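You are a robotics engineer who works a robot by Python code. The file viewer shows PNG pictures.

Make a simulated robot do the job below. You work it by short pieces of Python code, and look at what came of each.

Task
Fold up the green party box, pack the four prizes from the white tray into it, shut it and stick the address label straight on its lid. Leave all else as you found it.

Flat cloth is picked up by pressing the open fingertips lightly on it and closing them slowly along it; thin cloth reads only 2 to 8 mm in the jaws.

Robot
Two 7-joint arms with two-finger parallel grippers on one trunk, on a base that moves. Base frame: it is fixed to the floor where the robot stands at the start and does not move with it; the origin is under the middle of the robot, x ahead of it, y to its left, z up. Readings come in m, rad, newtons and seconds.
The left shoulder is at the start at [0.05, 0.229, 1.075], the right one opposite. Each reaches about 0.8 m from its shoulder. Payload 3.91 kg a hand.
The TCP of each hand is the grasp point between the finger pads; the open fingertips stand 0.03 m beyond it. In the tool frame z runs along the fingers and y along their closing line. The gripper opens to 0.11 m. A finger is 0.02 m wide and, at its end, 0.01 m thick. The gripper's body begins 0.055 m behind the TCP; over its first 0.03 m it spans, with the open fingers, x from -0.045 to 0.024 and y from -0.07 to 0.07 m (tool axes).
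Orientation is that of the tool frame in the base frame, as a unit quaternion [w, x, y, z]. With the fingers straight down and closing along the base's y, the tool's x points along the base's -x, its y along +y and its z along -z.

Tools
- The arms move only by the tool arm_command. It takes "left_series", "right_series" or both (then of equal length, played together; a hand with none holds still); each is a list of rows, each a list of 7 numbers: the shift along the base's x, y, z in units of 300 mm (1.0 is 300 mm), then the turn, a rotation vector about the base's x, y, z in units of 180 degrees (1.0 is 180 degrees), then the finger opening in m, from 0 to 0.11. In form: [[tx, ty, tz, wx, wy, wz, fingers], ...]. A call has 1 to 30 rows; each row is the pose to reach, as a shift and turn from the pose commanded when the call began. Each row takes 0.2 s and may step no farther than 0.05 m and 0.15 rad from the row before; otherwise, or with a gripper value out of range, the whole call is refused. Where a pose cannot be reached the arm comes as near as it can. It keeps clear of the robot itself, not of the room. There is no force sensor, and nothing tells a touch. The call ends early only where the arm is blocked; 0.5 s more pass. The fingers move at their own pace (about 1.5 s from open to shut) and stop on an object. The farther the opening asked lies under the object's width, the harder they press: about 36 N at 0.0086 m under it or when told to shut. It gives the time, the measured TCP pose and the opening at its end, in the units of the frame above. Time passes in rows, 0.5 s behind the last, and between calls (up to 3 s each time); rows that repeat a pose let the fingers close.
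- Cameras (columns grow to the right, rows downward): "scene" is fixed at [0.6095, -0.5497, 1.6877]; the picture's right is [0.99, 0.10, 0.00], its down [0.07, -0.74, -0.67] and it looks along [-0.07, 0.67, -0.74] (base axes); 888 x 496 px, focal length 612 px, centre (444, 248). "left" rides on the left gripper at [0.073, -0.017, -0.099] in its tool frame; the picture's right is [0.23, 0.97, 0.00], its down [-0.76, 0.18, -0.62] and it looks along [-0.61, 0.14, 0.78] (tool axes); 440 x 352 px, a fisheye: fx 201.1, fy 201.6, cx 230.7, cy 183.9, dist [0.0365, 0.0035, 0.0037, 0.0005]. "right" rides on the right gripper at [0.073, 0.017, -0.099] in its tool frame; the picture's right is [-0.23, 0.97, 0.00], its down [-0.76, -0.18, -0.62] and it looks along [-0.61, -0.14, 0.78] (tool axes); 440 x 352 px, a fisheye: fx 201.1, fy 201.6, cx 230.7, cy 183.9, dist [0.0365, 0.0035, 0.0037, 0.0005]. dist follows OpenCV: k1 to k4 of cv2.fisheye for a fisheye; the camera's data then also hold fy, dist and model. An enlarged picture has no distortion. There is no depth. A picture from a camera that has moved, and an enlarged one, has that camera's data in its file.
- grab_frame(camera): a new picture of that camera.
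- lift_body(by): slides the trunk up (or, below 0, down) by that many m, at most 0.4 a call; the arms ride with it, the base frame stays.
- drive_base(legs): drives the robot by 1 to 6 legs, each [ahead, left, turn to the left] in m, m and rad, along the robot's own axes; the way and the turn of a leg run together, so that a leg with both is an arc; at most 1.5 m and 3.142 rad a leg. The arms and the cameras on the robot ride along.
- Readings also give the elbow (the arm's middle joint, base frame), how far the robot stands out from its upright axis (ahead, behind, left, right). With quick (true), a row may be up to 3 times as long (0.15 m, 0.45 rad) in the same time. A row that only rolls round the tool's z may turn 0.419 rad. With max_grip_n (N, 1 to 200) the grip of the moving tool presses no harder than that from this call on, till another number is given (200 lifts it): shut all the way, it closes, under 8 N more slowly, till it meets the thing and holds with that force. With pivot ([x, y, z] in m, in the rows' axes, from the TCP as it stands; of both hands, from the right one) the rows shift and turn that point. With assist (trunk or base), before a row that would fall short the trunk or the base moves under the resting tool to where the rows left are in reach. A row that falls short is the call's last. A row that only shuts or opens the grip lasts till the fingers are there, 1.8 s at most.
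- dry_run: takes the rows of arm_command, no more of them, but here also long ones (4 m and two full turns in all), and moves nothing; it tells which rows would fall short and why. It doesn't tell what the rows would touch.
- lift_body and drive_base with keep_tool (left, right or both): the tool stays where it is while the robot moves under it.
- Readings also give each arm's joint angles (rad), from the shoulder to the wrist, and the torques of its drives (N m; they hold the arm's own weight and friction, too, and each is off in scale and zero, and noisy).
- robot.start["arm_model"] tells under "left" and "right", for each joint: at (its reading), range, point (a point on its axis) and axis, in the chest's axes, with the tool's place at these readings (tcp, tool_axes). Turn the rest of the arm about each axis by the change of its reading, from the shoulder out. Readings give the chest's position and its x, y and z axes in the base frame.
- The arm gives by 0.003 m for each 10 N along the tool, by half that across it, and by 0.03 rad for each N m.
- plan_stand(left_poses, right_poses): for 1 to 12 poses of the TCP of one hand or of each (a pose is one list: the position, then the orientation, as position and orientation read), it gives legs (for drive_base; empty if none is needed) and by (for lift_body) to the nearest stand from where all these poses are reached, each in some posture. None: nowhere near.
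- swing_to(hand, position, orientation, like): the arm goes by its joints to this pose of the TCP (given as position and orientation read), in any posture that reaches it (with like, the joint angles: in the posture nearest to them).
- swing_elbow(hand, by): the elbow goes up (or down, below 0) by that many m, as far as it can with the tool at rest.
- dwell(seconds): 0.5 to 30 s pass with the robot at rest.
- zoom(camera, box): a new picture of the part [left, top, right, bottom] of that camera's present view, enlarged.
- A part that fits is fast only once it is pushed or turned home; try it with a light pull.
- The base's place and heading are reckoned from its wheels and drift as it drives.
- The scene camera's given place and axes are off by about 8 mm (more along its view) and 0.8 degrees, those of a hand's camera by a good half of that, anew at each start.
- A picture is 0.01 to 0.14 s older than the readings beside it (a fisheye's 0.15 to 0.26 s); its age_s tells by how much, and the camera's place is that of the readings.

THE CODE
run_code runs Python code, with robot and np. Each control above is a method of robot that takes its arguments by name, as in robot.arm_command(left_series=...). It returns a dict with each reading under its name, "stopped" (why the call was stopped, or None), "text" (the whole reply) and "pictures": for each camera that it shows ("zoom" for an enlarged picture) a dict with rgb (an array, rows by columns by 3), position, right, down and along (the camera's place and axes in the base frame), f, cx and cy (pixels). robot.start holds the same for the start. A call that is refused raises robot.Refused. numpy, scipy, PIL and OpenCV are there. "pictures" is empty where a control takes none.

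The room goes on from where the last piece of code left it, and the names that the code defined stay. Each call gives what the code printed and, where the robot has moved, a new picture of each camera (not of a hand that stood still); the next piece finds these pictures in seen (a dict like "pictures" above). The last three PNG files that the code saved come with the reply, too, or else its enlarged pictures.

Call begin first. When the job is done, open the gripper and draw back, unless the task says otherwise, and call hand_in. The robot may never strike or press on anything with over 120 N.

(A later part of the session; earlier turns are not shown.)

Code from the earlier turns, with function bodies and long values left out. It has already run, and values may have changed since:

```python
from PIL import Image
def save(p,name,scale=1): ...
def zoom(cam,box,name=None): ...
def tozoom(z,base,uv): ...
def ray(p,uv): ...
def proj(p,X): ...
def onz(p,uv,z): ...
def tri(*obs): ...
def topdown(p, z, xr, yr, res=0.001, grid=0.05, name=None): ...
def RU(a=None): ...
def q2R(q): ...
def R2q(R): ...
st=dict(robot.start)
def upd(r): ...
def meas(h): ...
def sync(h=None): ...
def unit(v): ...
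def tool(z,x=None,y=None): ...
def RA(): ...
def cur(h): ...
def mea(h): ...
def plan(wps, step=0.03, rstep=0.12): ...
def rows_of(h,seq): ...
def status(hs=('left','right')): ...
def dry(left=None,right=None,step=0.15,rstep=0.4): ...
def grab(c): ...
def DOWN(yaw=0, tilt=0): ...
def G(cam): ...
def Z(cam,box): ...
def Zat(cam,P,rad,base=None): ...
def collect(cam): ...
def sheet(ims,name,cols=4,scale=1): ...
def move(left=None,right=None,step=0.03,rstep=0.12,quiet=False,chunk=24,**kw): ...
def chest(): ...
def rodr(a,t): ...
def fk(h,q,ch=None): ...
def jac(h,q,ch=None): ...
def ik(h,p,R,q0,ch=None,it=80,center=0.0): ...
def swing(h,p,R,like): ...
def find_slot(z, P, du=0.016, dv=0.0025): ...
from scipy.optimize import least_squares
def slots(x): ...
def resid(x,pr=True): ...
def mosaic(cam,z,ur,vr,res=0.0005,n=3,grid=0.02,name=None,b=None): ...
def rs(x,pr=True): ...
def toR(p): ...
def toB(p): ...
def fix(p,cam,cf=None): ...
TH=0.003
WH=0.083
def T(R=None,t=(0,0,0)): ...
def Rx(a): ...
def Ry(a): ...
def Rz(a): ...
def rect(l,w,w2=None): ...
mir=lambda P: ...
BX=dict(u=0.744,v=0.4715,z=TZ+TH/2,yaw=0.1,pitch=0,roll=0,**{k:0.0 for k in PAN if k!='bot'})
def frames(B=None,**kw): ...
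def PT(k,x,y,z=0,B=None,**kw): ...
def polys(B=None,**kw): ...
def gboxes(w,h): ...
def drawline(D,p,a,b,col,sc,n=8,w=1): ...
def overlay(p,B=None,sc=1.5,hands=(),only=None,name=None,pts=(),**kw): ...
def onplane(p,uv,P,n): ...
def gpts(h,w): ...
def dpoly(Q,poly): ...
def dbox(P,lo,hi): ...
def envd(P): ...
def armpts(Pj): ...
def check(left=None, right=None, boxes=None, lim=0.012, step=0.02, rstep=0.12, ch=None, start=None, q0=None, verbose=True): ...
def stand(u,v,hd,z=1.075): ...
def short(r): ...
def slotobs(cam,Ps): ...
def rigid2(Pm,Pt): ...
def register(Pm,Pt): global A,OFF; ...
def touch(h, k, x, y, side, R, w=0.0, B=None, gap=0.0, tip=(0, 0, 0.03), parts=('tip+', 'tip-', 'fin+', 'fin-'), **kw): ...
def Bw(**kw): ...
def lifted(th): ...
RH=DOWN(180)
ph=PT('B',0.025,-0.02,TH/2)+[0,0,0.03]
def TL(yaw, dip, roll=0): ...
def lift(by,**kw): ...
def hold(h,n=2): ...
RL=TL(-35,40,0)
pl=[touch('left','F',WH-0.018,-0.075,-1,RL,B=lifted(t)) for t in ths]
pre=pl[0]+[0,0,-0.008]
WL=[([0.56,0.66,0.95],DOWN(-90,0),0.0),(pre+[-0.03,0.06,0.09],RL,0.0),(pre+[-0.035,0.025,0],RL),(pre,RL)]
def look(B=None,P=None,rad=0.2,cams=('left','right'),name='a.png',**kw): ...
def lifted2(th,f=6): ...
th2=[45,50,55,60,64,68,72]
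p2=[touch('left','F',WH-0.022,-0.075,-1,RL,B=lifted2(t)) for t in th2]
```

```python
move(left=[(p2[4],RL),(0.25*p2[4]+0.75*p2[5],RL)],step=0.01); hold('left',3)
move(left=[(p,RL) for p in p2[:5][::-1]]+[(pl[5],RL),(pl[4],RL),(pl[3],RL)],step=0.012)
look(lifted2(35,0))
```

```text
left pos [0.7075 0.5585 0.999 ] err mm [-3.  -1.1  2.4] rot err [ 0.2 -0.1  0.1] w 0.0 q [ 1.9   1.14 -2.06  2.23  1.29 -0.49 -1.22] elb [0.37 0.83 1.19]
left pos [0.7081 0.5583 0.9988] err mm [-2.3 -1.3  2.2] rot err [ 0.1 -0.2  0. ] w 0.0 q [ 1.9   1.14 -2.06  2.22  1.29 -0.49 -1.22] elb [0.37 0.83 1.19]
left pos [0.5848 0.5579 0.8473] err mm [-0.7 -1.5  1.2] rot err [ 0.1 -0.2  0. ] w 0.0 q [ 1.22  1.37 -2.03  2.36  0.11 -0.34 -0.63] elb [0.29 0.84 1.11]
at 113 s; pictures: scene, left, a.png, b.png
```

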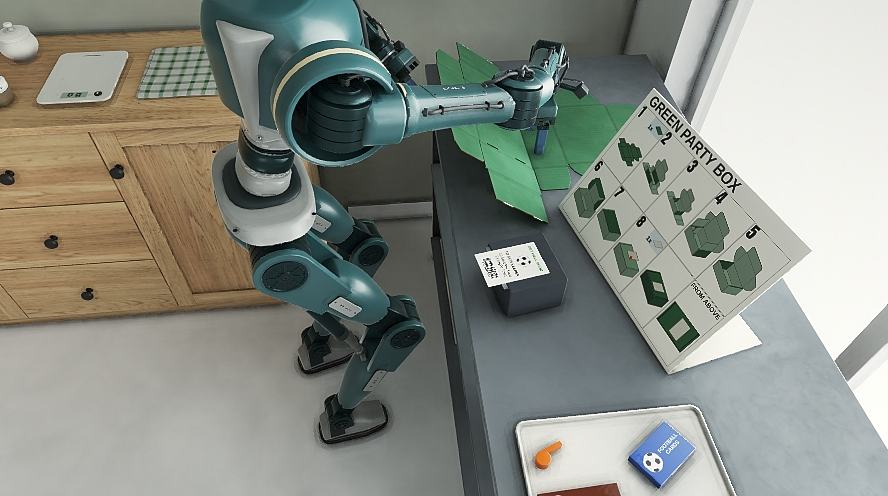

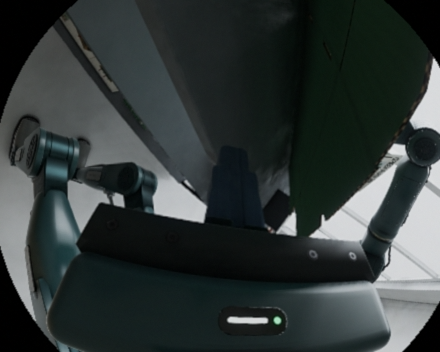

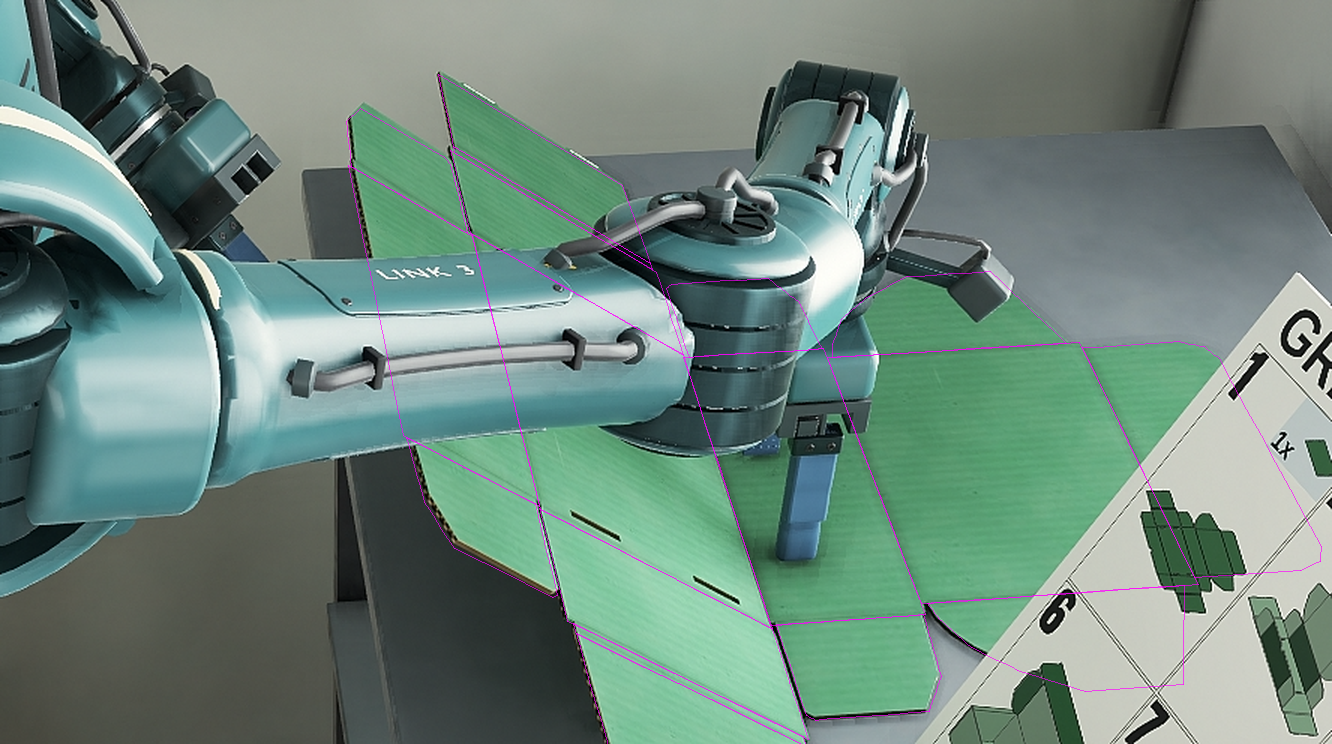

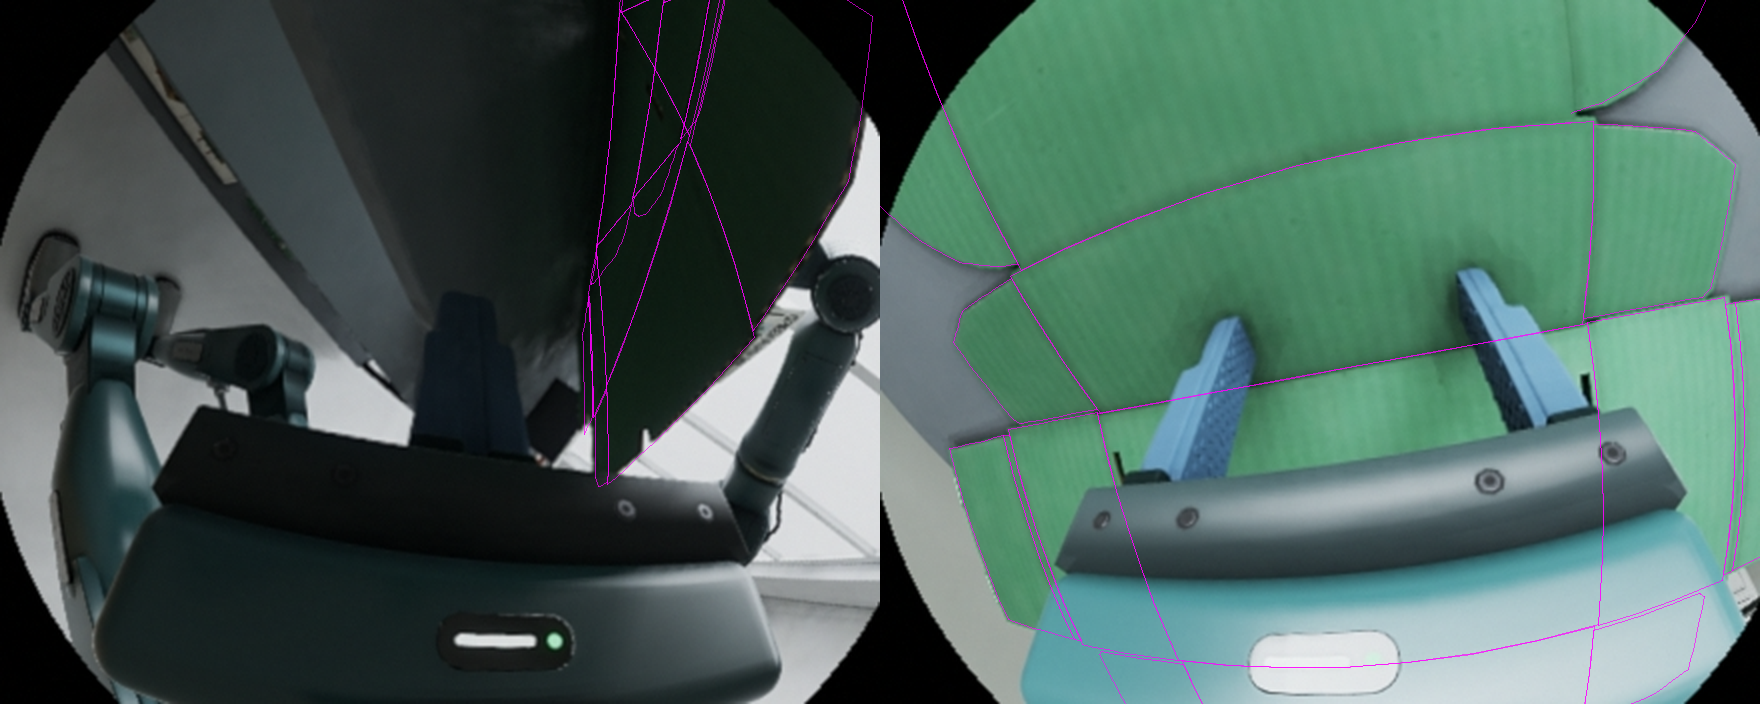

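```python
BX.update(lifted2(35,2))
move(left=[(pre+[-0.035,0.025,0.05],RL),(pre+[-0.035,0.025,0],RL)])
def tipped(th,b=38): return dict(lifted(th),B=b,F=1)
def bpt(th,x=0.03): return PT('bot',x,-0.02,TH/2,B=tipped(th))+[0,0,0.03+0.01*np.tan(np.radians(th))]
WR=[(ph+[0,0,0.004],RH),(ph+[0,0,0.06],RH),(bpt(35)+[0,0,0.03],RH)]
check(right=WR+[(bpt(t),RH) for t in (35,25,15,5,0)],boxes=[BX]*3+[tipped(t) for t in (35,25,15,5,0)])
move(right=WR[:1],step=0.003); move(right=WR[1:],step=0.02)
look()
```

```text
left pos [0.5465 0.5834 0.747 ] err mm [-1.5 -1.   2.1] rot err [ 0.1 -0.2  0. ] w 0.0 q [ 0.55  1.32 -1.63  2.1  -0.78 -0.2   0.02] elb [0.27 0.83 1.07]
R.tip+-bot -0@3; R.tip--bot -0@7; R.tip+-table 3@7; R.tip--table 3@7; R.tip+-B 4@0; R.tip--B 4@0
right end q [ 1.27  0.09 -1.63  1.23  1.32 -1.39 -1.7 ]
right pos [0.8458 0.4533 0.8178] err mm [-0.2  1.6  0.8] rot err [-0.2 -0.1 -0.2] w 0.0801 q [ 1.36 -0.01 -1.74  0.87  1.51 -1.31 -1.96] elb [0.71 0.19 1.09]
right pos [0.7837 0.4511 0.8764] err mm [ 0.3 -0.4 -0.3] rot err [-0.3 -0.2 -0.3] w 0.0801 q [ 1.48  0.11 -1.71  1.29  1.52 -1.4  -1.67] elb [0.73 0.16 1.12]
at 117 s; pictures: scene, right, left, a.png, b.png
```

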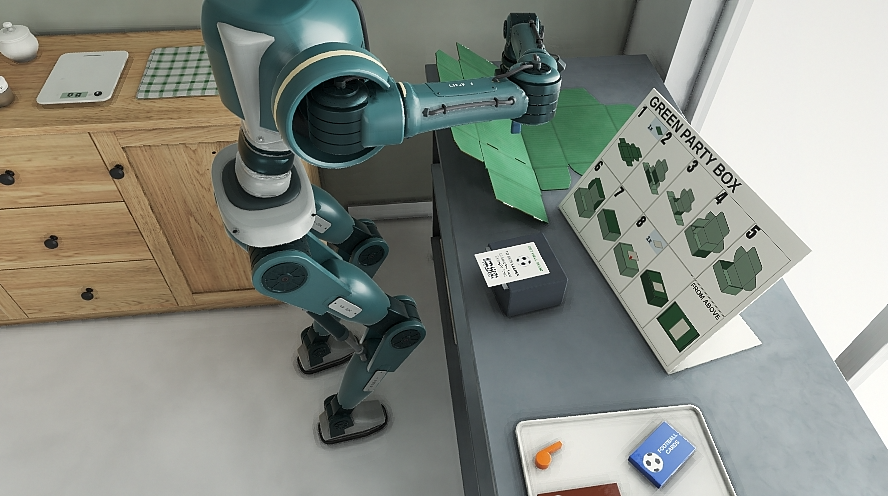

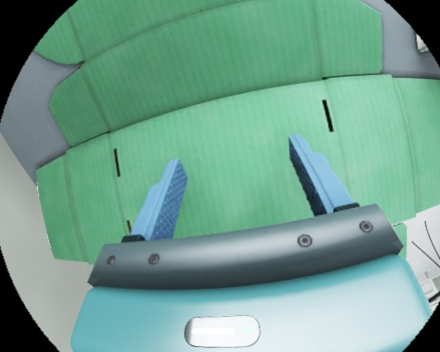

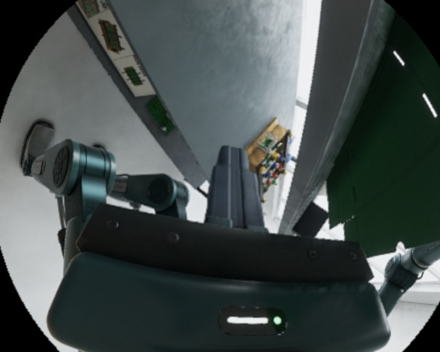

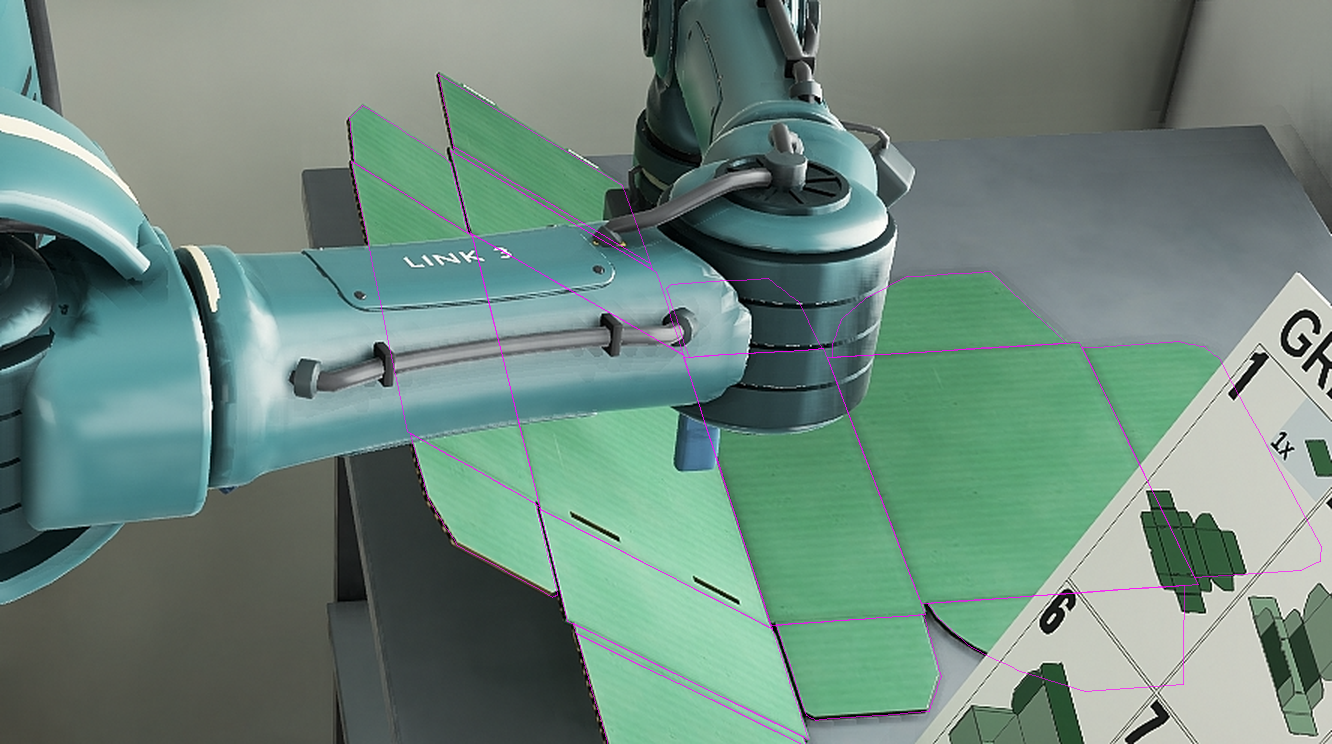

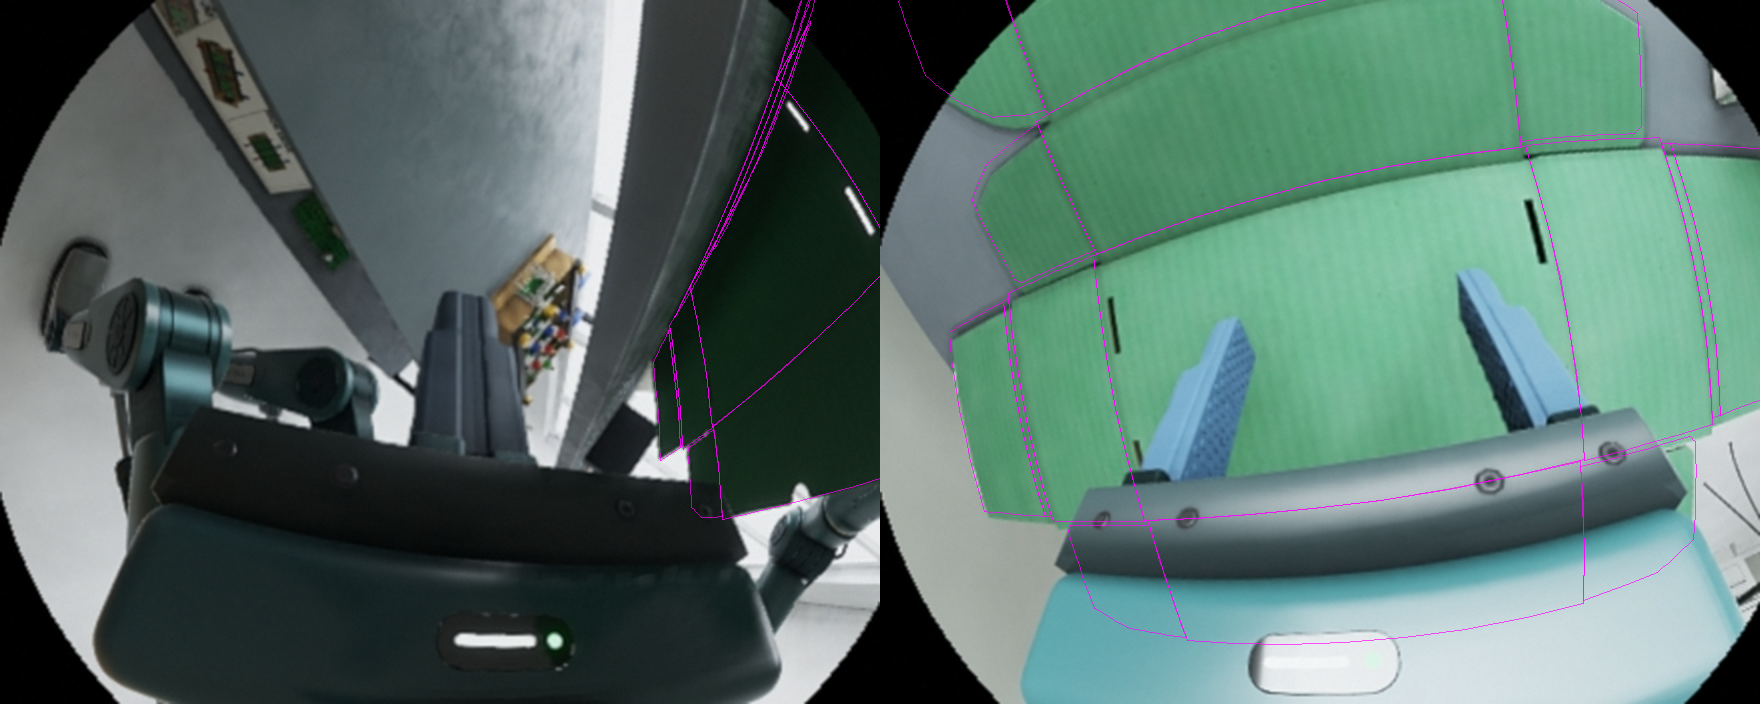

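```python
move(right=[(bpt(t),RH) for t in (35,30,25,20,15,10,5,0)],step=0.005)
move(right=[(bpt(0)+[0,0,-0.003],RH)],step=0.003); hold('right'); print(np.round(st['right_joint torques'],1))
BX.update(tipped(0,36))
look()
```

```text
right pos [0.7736 0.4524 0.8146] err mm [-0.4  0.8  1.6] rot err [-0.2 -0.1 -0.3] w 0.0801 q [ 1.37  0.08 -1.78  1.23  1.45 -1.3  -1.67] elb [0.72 0.17 1.09]
right pos [0.7736 0.4518 0.8128] err mm [-0.5  0.2  2.8] rot err [-0.1 -0.1 -0.2] w 0.0801 q [ 1.36  0.08 -1.78  1.23  1.44 -1.3  -1.68] elb [0.72 0.17 1.09]
right pos [0.7736 0.4518 0.8127] err mm [-0.5  0.2  2.7] rot err [-0.  -0.1 -0.2] w 0.08 q [ 1.36  0.08 -1.78  1.23  1.44 -1.3  -1.67] elb [0.72 0.17 1.09]
[16.5 -0.5  4.7  0.6 -0.1 -0.   0. ]
at 122 s; pictures: scene, right, a.png, b.png
```

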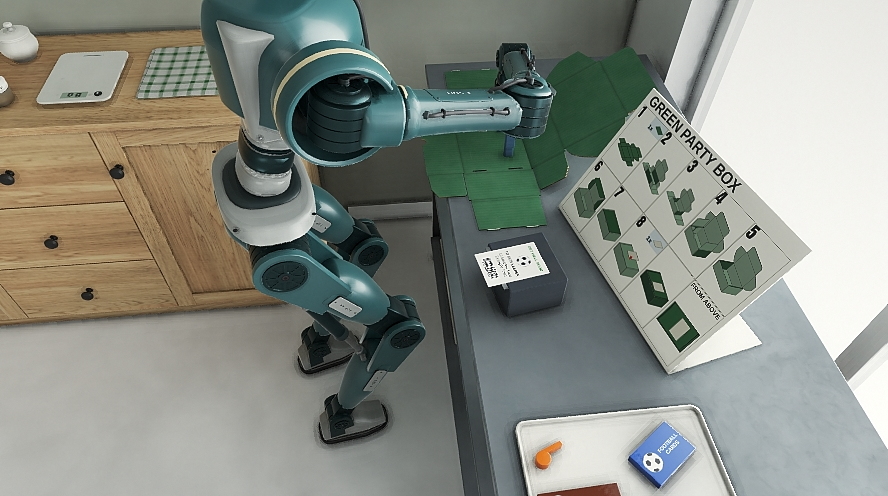

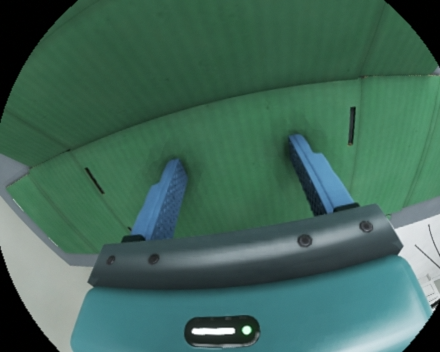

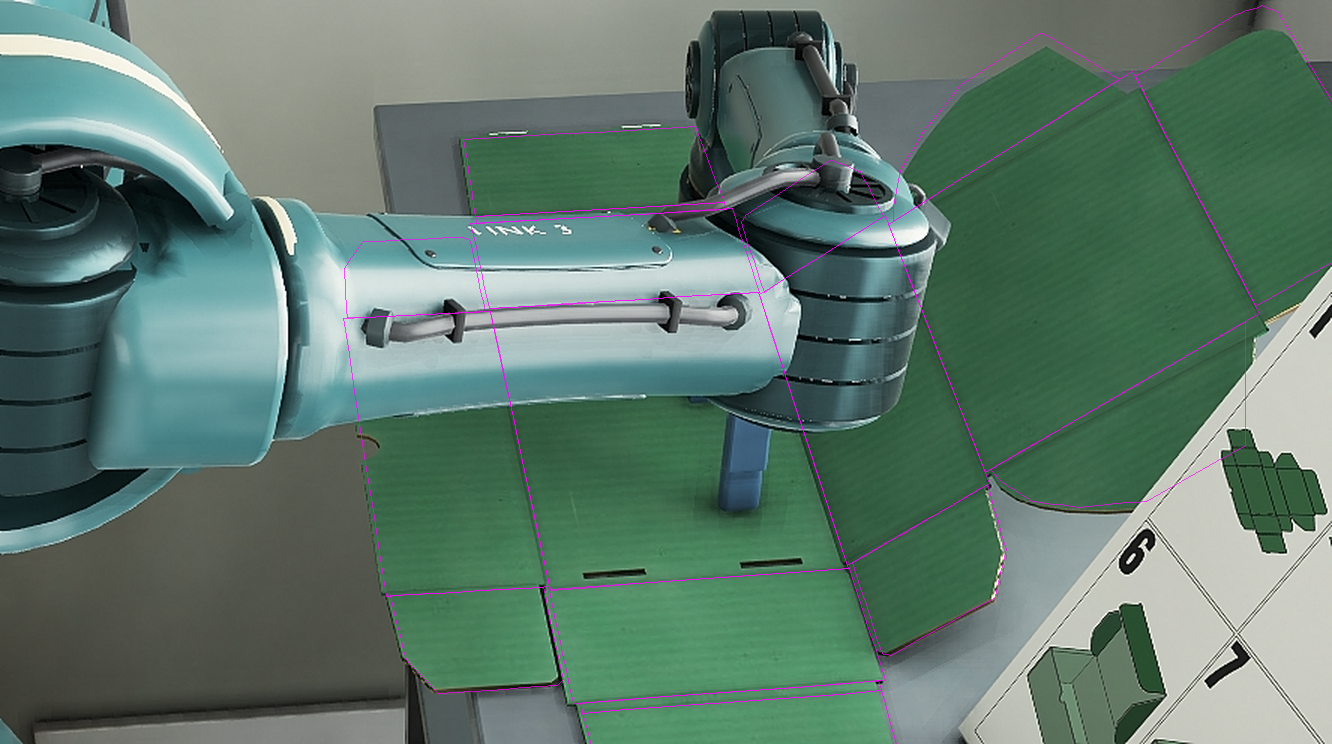

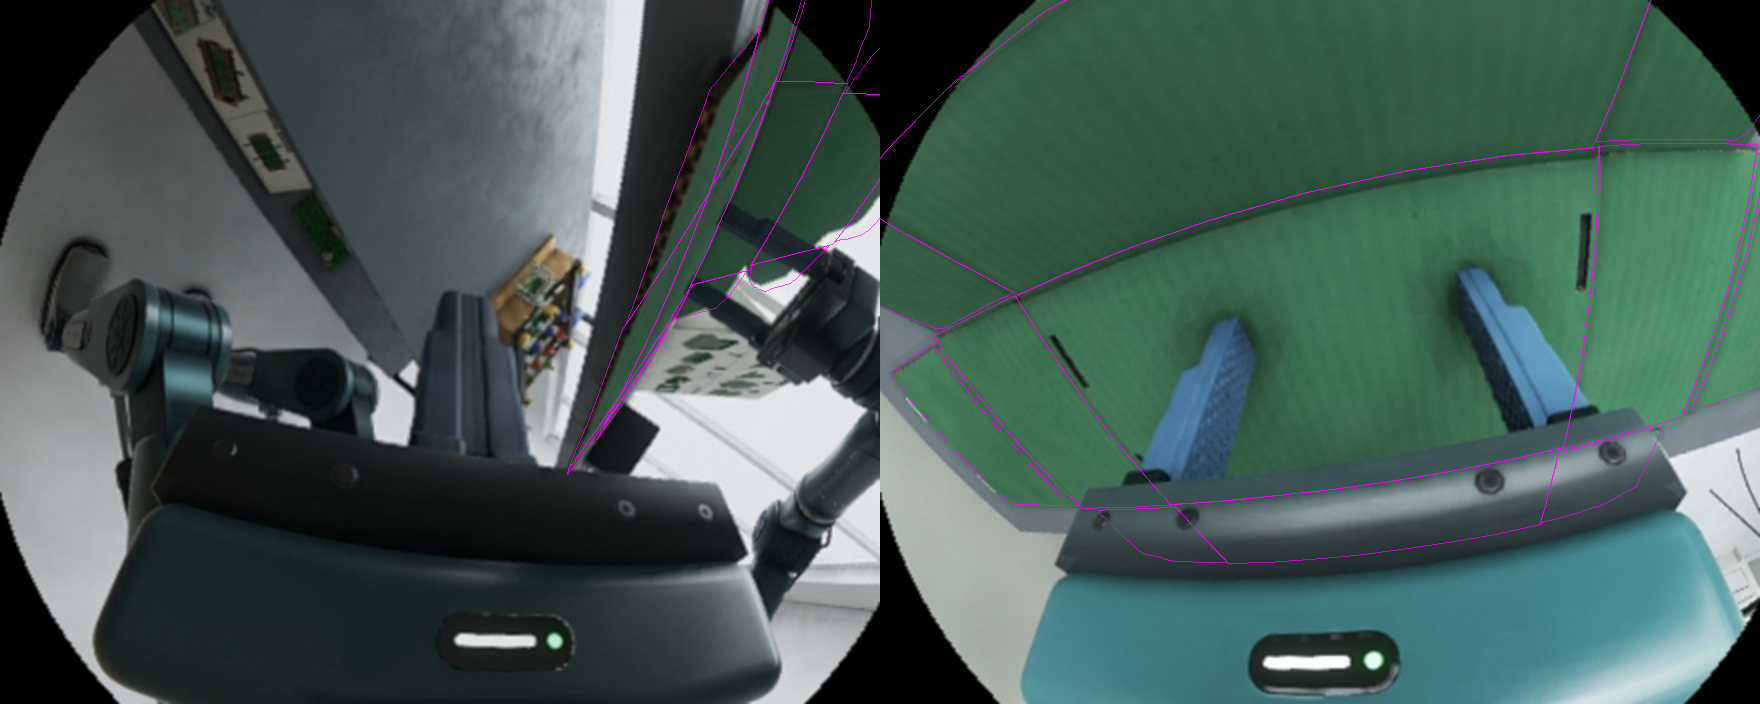

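```python
BX.update(B=35,lid=-3,u=0.7435,F=1)
pb=PT('bot',0.003,-0.03,TH/2)+[0,0,0.03]
move(right=[(bpt(0)+[0,0,0.004],RH),(pb+[0,0,0.004],RH)],step=0.01); move(right=[(pb+[0,0,-0.0055],RH)],step=0.004); hold('right'); print(np.round(st['right_joint torques'],1))
fa=[0,10,20,30,45,60,75,90,100,110,118]
pf=[touch('left','F',WH-0.02,-0.07,-1,RL,F=a) for a in fa]; print(np.array(pf))
WL=[(pf[0]+[0,0,-0.008],RL)]+[(p,RL) for p in pf]
check(left=WL,boxes=[BX]+[Bw(F=a) for a in fa],lim=0.02); r=dry(left=WL)
```

```text
right pos [0.7456 0.4423 0.8192] err mm [-1.   0.8  2.2] rot err [-0.3 -0.2 -0.4] w 0.0801 q [ 1.38  0.13 -1.78  1.39  1.41 -1.31 -1.56] elb [0.73 0.15 1.09]
right pos [0.746  0.4431 0.8147] err mm [-0.6  1.6  7.2] rot err [-0.  -0.  -0.2] w 0.0799 q [ 1.36  0.12 -1.78  1.37  1.41 -1.3  -1.57] elb [0.73 0.16 1.09]
right pos [0.746  0.4432 0.8146] err mm [-0.6  1.7  7.1] rot err [ 0.   0.1 -0.2] w 0.0799 q [ 1.36  0.12 -1.78  1.37  1.41 -1.3  -1.57] elb [0.72 0.15 1.08]
[14.3 -0.2  3.7  0.2 -0.3  0.5  0. ]
[[0.5846 0.5544 0.7506]
 [0.5786 0.5544 0.7725]
 [0.5773 0.5544 0.7919]
 [0.5795 0.5544 0.8089]
 [0.5924 0.5545 0.8347]
 [0.6032 0.5545 0.8479]
 [0.6176 0.5545 0.858 ]
 [0.635  0.5545 0.8638]
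 [0.6476 0.5545 0.8647]
 [0.6604 0.5546 0.8631]
 [0.6704 0.5546 0.86  ]]
L.fin+-F -1@5; R.tip+-bot -1@0; R.tip--bot -1@0; L.tip+-F 0@9; L.tip--F 1@11; L.car+-F 6@0; L.fin--F 9@5; L.tip+-table 10@1; R.pod-F 10@10; L.body-F 13@0; L.car+-FL 13@0; L.body-FL 13@0; L.fin+-FL 15@1; L.tip--table 16@2; R.body-F 16@11; L.car--F 17@1; L.fin--FL 19@1; L.car--FL 19@1
left end q [ 0.82  1.17 -1.37  2.18  0.79 -0.48 -1.24]
every row is in reach
at 125 s; pictures: scene, right
```

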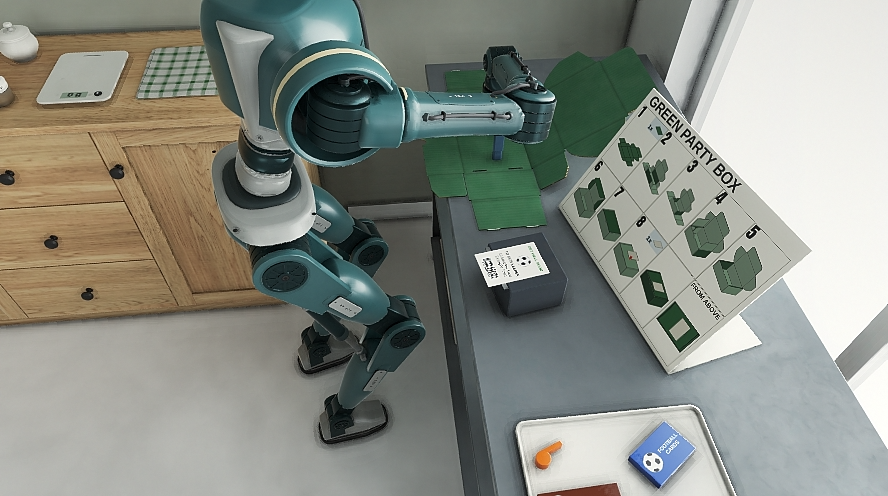

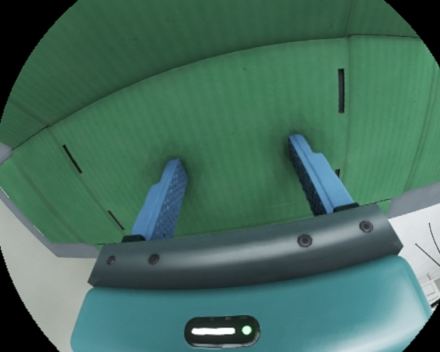

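```python
move(left=WL[:1],step=0.012); move(left=WL[1:9],step=0.007); hold('left',1)
look(F=90)
```

```text
left pos [0.5833 0.5538 0.7444] err mm [-1.2 -0.7  1.8] rot err [ 0.2 -0.1 -0. ] w 0.0 q [ 0.76  1.18 -1.8   2.07 -0.49 -0.29 -0.18] elb [0.32 0.82 1.05]
left pos [0.6348 0.5539 0.8654] err mm [-0.3 -0.6  1.6] rot err [ 0.1  0.2 -0.2] w 0.0 q [ 1.47  1.22 -2.15  2.29  0.29 -0.35 -0.63] elb [0.34 0.84 1.13]
left pos [0.6348 0.5537 0.8652] err mm [-0.2 -0.9  1.4] rot err [0.2 0.2 0. ] w 0.0 q [ 1.46  1.22 -2.15  2.29  0.28 -0.36 -0.62] elb [0.34 0.84 1.13]
at 133 s; pictures: scene, left, a.png, b.png
```

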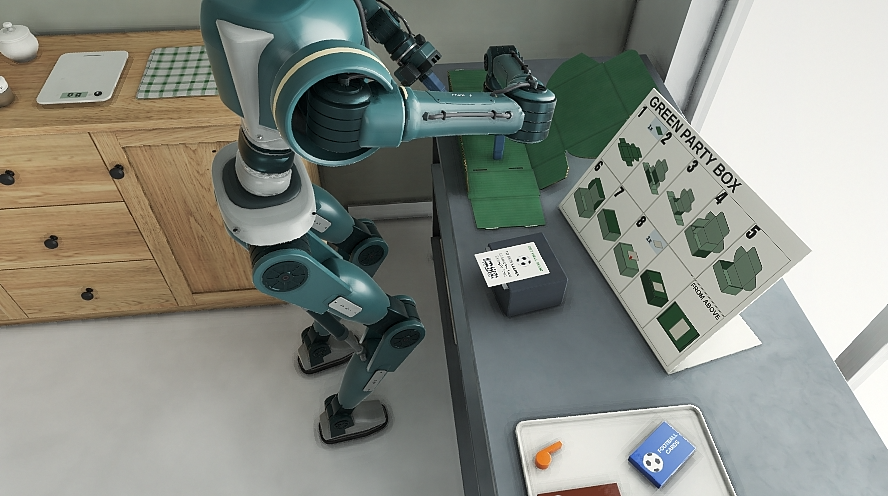

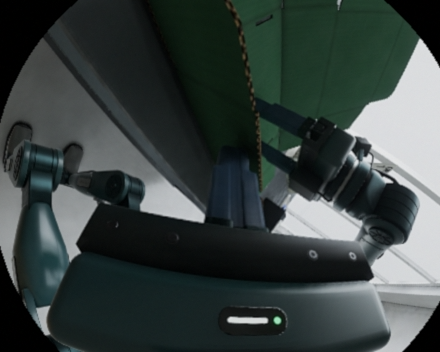

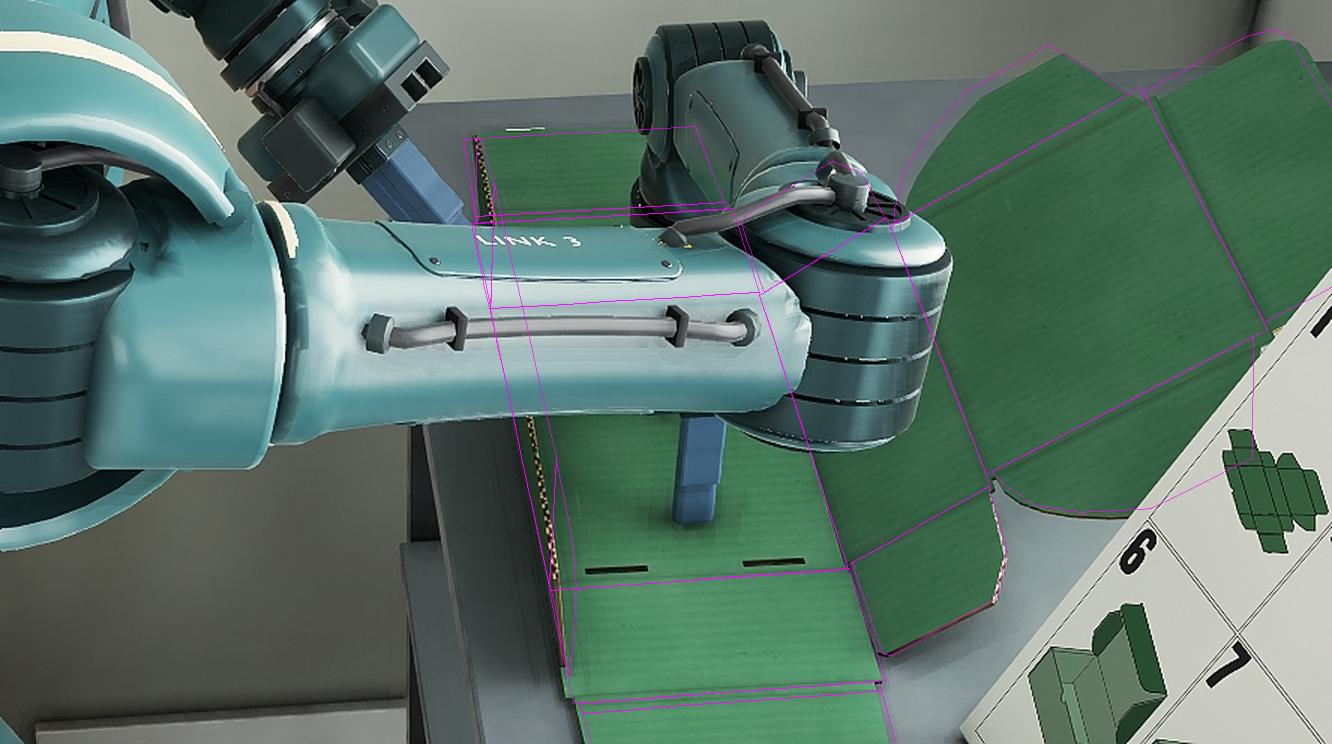

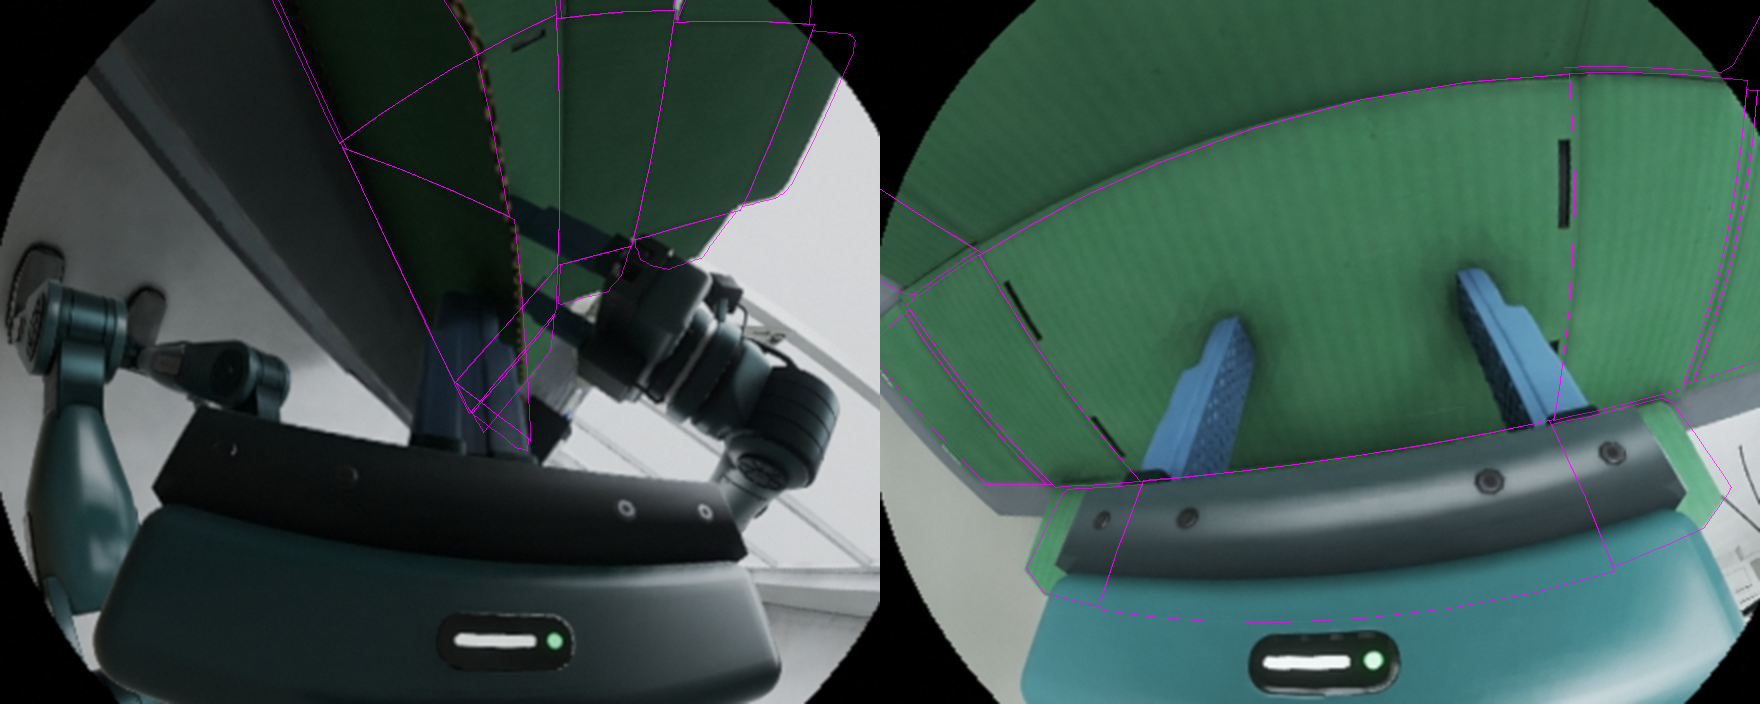

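```python
move(left=WL[9:11],step=0.007); hold('left',2)
move(left=[WL[9],WL[8],WL[7],WL[6]],step=0.01); hold('left',1)
look(F=85)
```

```text
left pos [0.66   0.5528 0.863 ] err mm [-0.4 -1.8 -0.1] rot err [ 0.   0.1 -0. ] w 0.0 q [ 1.49  1.14 -2.14  2.22  0.34 -0.34 -0.62] elb [0.37 0.83 1.13]
left pos [0.6602 0.5528 0.8631] err mm [-0.2 -1.7 -0. ] rot err [ 0.1 -0.1 -0.1] w 0.0 q [ 1.49  1.14 -2.14  2.22  0.34 -0.34 -0.62] elb [0.37 0.83 1.13]
left pos [0.6019 0.5543 0.8489] err mm [-1.2 -0.2  1. ] rot err [ 0.1 -0.2 -0. ] w 0.0 q [ 1.33  1.3  -2.13  2.33  0.09 -0.35 -0.55] elb [0.32 0.84 1.12]
left pos [0.6018 0.5542 0.8491] err mm [-1.4 -0.3  1.2] rot err [ 0.1 -0.2 -0. ] w 0.0 q [ 1.33  1.3  -2.13  2.33  0.09 -0.35 -0.55] elb [0.32 0.84 1.12]
at 137 s; pictures: scene, left, a.png, b.png
```

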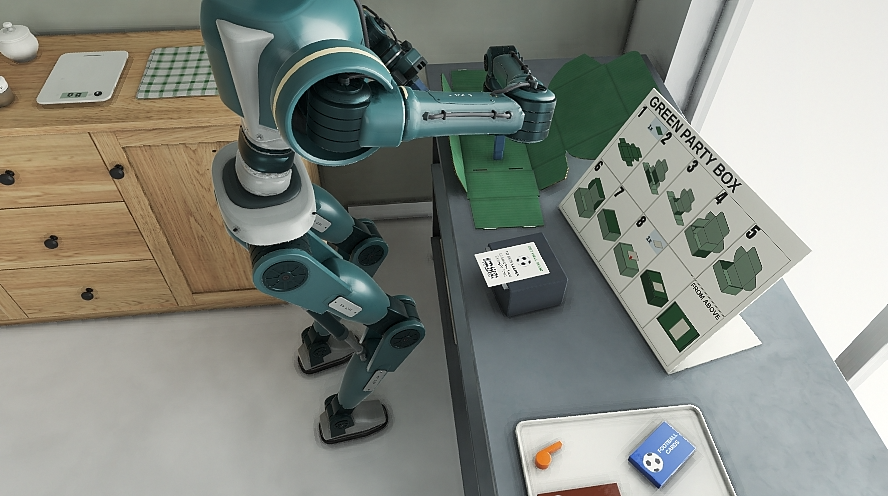

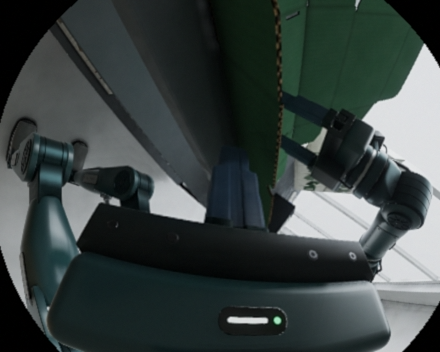

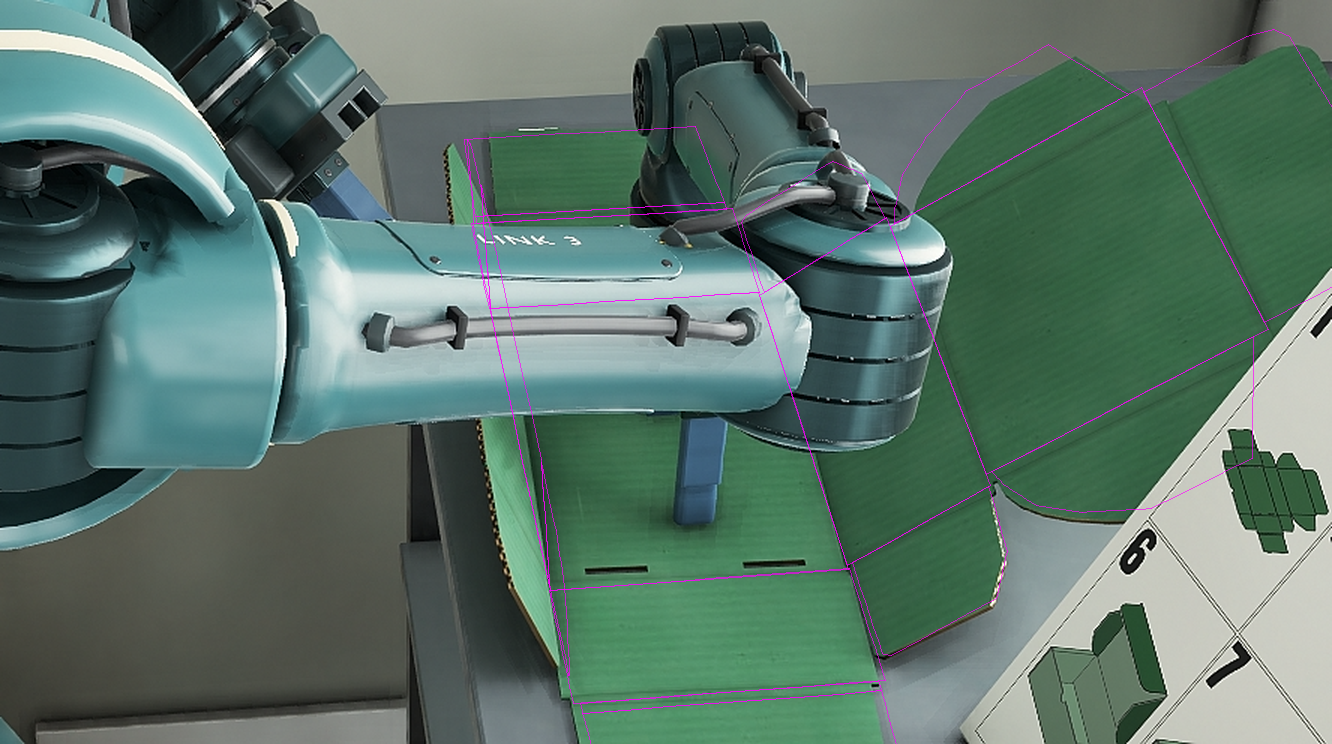

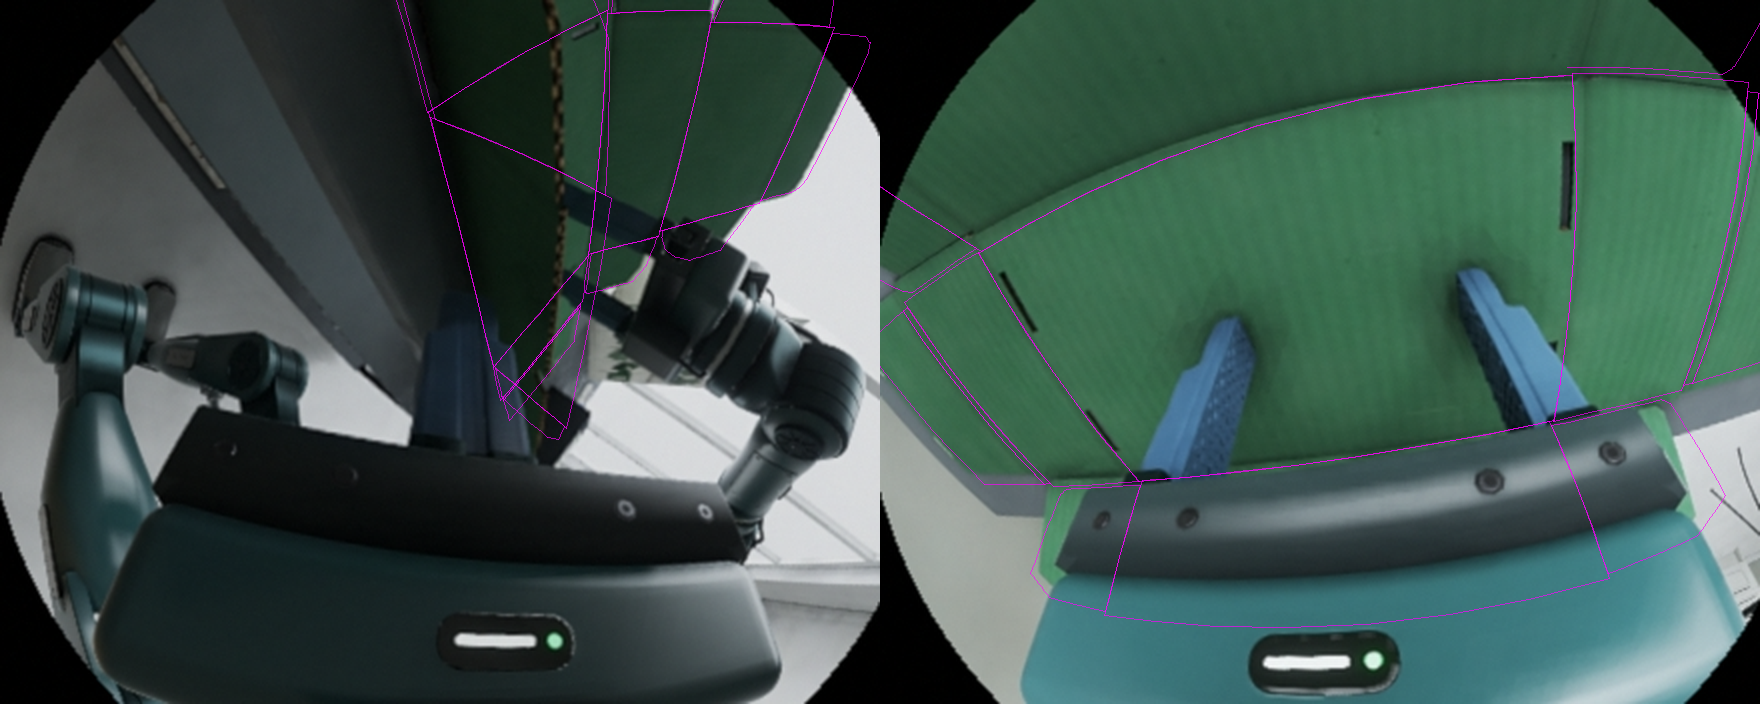

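```python
V={}
def show(items,name='a.png',cols=None,B=None,ov=True,**kw):
    # items: list of (picture, scale); remembers the layout for picks
    ims=[overlay(p,B,sc=s,only=(kw.get('only') if ov else []),**{k:v for k,v in kw.items() if k!='only'}) for p,s in items]
    W=sum(i.width for i in ims); H=max(i.height for i in ims); O=Image.new('RGB',(W,H)); x=0; lay=[]
    for (p,s),i in zip(items,ims): O.paste(i,(x,0)); lay.append((x,x+i.width,p,s)); x+=i.width
    O.save(name); V[name[0]]=lay
def pk(n,uv):
    for x0,x1,p,s in V[n]:
        if x0<=uv[0]<x1: return p,np.array([uv[0]-x0,uv[1]])/s
def fit(picks,free,B=None,apply=True,prior=True):
    # picks: (sheet, uv, panel, (x,y)) a point, or (sheet, uv, panel, (x1,y1),(x2,y2)) a point on an edge
    B=dict(B or BX); free=free.split(); sc=np.array([0.001 if k in 'u v z'.split() else 1.0 for k in free]); x0=np.array([B[k] for k in free])
    rays=[ray(*(pk(q[0],q[1]) if isinstance(q[0],str) else (q[0],q[1]))) for q in picks]
    def res(x,split=False):
        F=frames(dict(B,**dict(zip(free,x0+x*sc)))); r=[]
        for q,(o,d) in zip(picks,rays):
            P=[(F[q[2]]@np.array([a[0],a[1],a[2] if len(a)>2 else 0,1]))[:3] for a in q[3:]]
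            if len(P)==1: e=P[0]-o; r.append((e-d*(e@d))*1000)
            else: n=unit(np.cross(d,P[1]-P[0])); r.append(np.array([(P[0]-o)@n*1000]))
        if split: return [round(float(np.linalg.norm(a)),1) for a in r]
        return np.r_[np.concatenate(r),x*0.02]
    s=least_squares(res,np.zeros(len(free)),loss='soft_l1'); out=dict(zip(free,x0+s.x*sc))
    print({k:round(float(v),4 if k in 'u v z'.split() else 1) for k,v in out.items()},res(s.x,True))
    if apply: BX.update({k:float(v) for k,v in out.items()})
    return out
SLOT=[(0.0405,0.112),(-0.0405,0.112),(0.0405,-0.112),(-0.0405,-0.112)]
def slotpicks(cams=('scene','left','right')):
    out=[]
    for cam in cams:
        b=G(cam)
        for j,s in enumerate(SLOT):
            P=PT('bot',*s,TH/2)
            try: z=Zat(cam,P,0.05,b)
            except Exception: continue
            uv,info=find_slot(z,P)
            if uv is not None: out.append((z,uv,'bot',(*s,TH/2))); print(cam,j,end='; ')
    return out
def look(B=None,P=None,rad=0.2,cams=('left','right'),sc=1.35,hs=1.7,**kw):
    P=PT('bot',0,0,0.04,B) if P is None else P
    if rad: show([(Zat('scene',P,rad),sc)],'a.png',B=B,**kw)
    if cams: show([(G(c),hs) for c in cams],'b.png',B=B,**kw)
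fit(slotpicks(),'u v yaw')
look(F=68,cams=('left',),hs=2.5)
```

```text
scene 2; scene 3; left 0; right 0; right 1; right 2; {'u': 0.747, 'v': 0.4723, 'yaw': -2.2} [0.3, 0.6, 1.8, 0.6, 0.7, 1.1]
at 137 s; pictures: a.png, b.png
```

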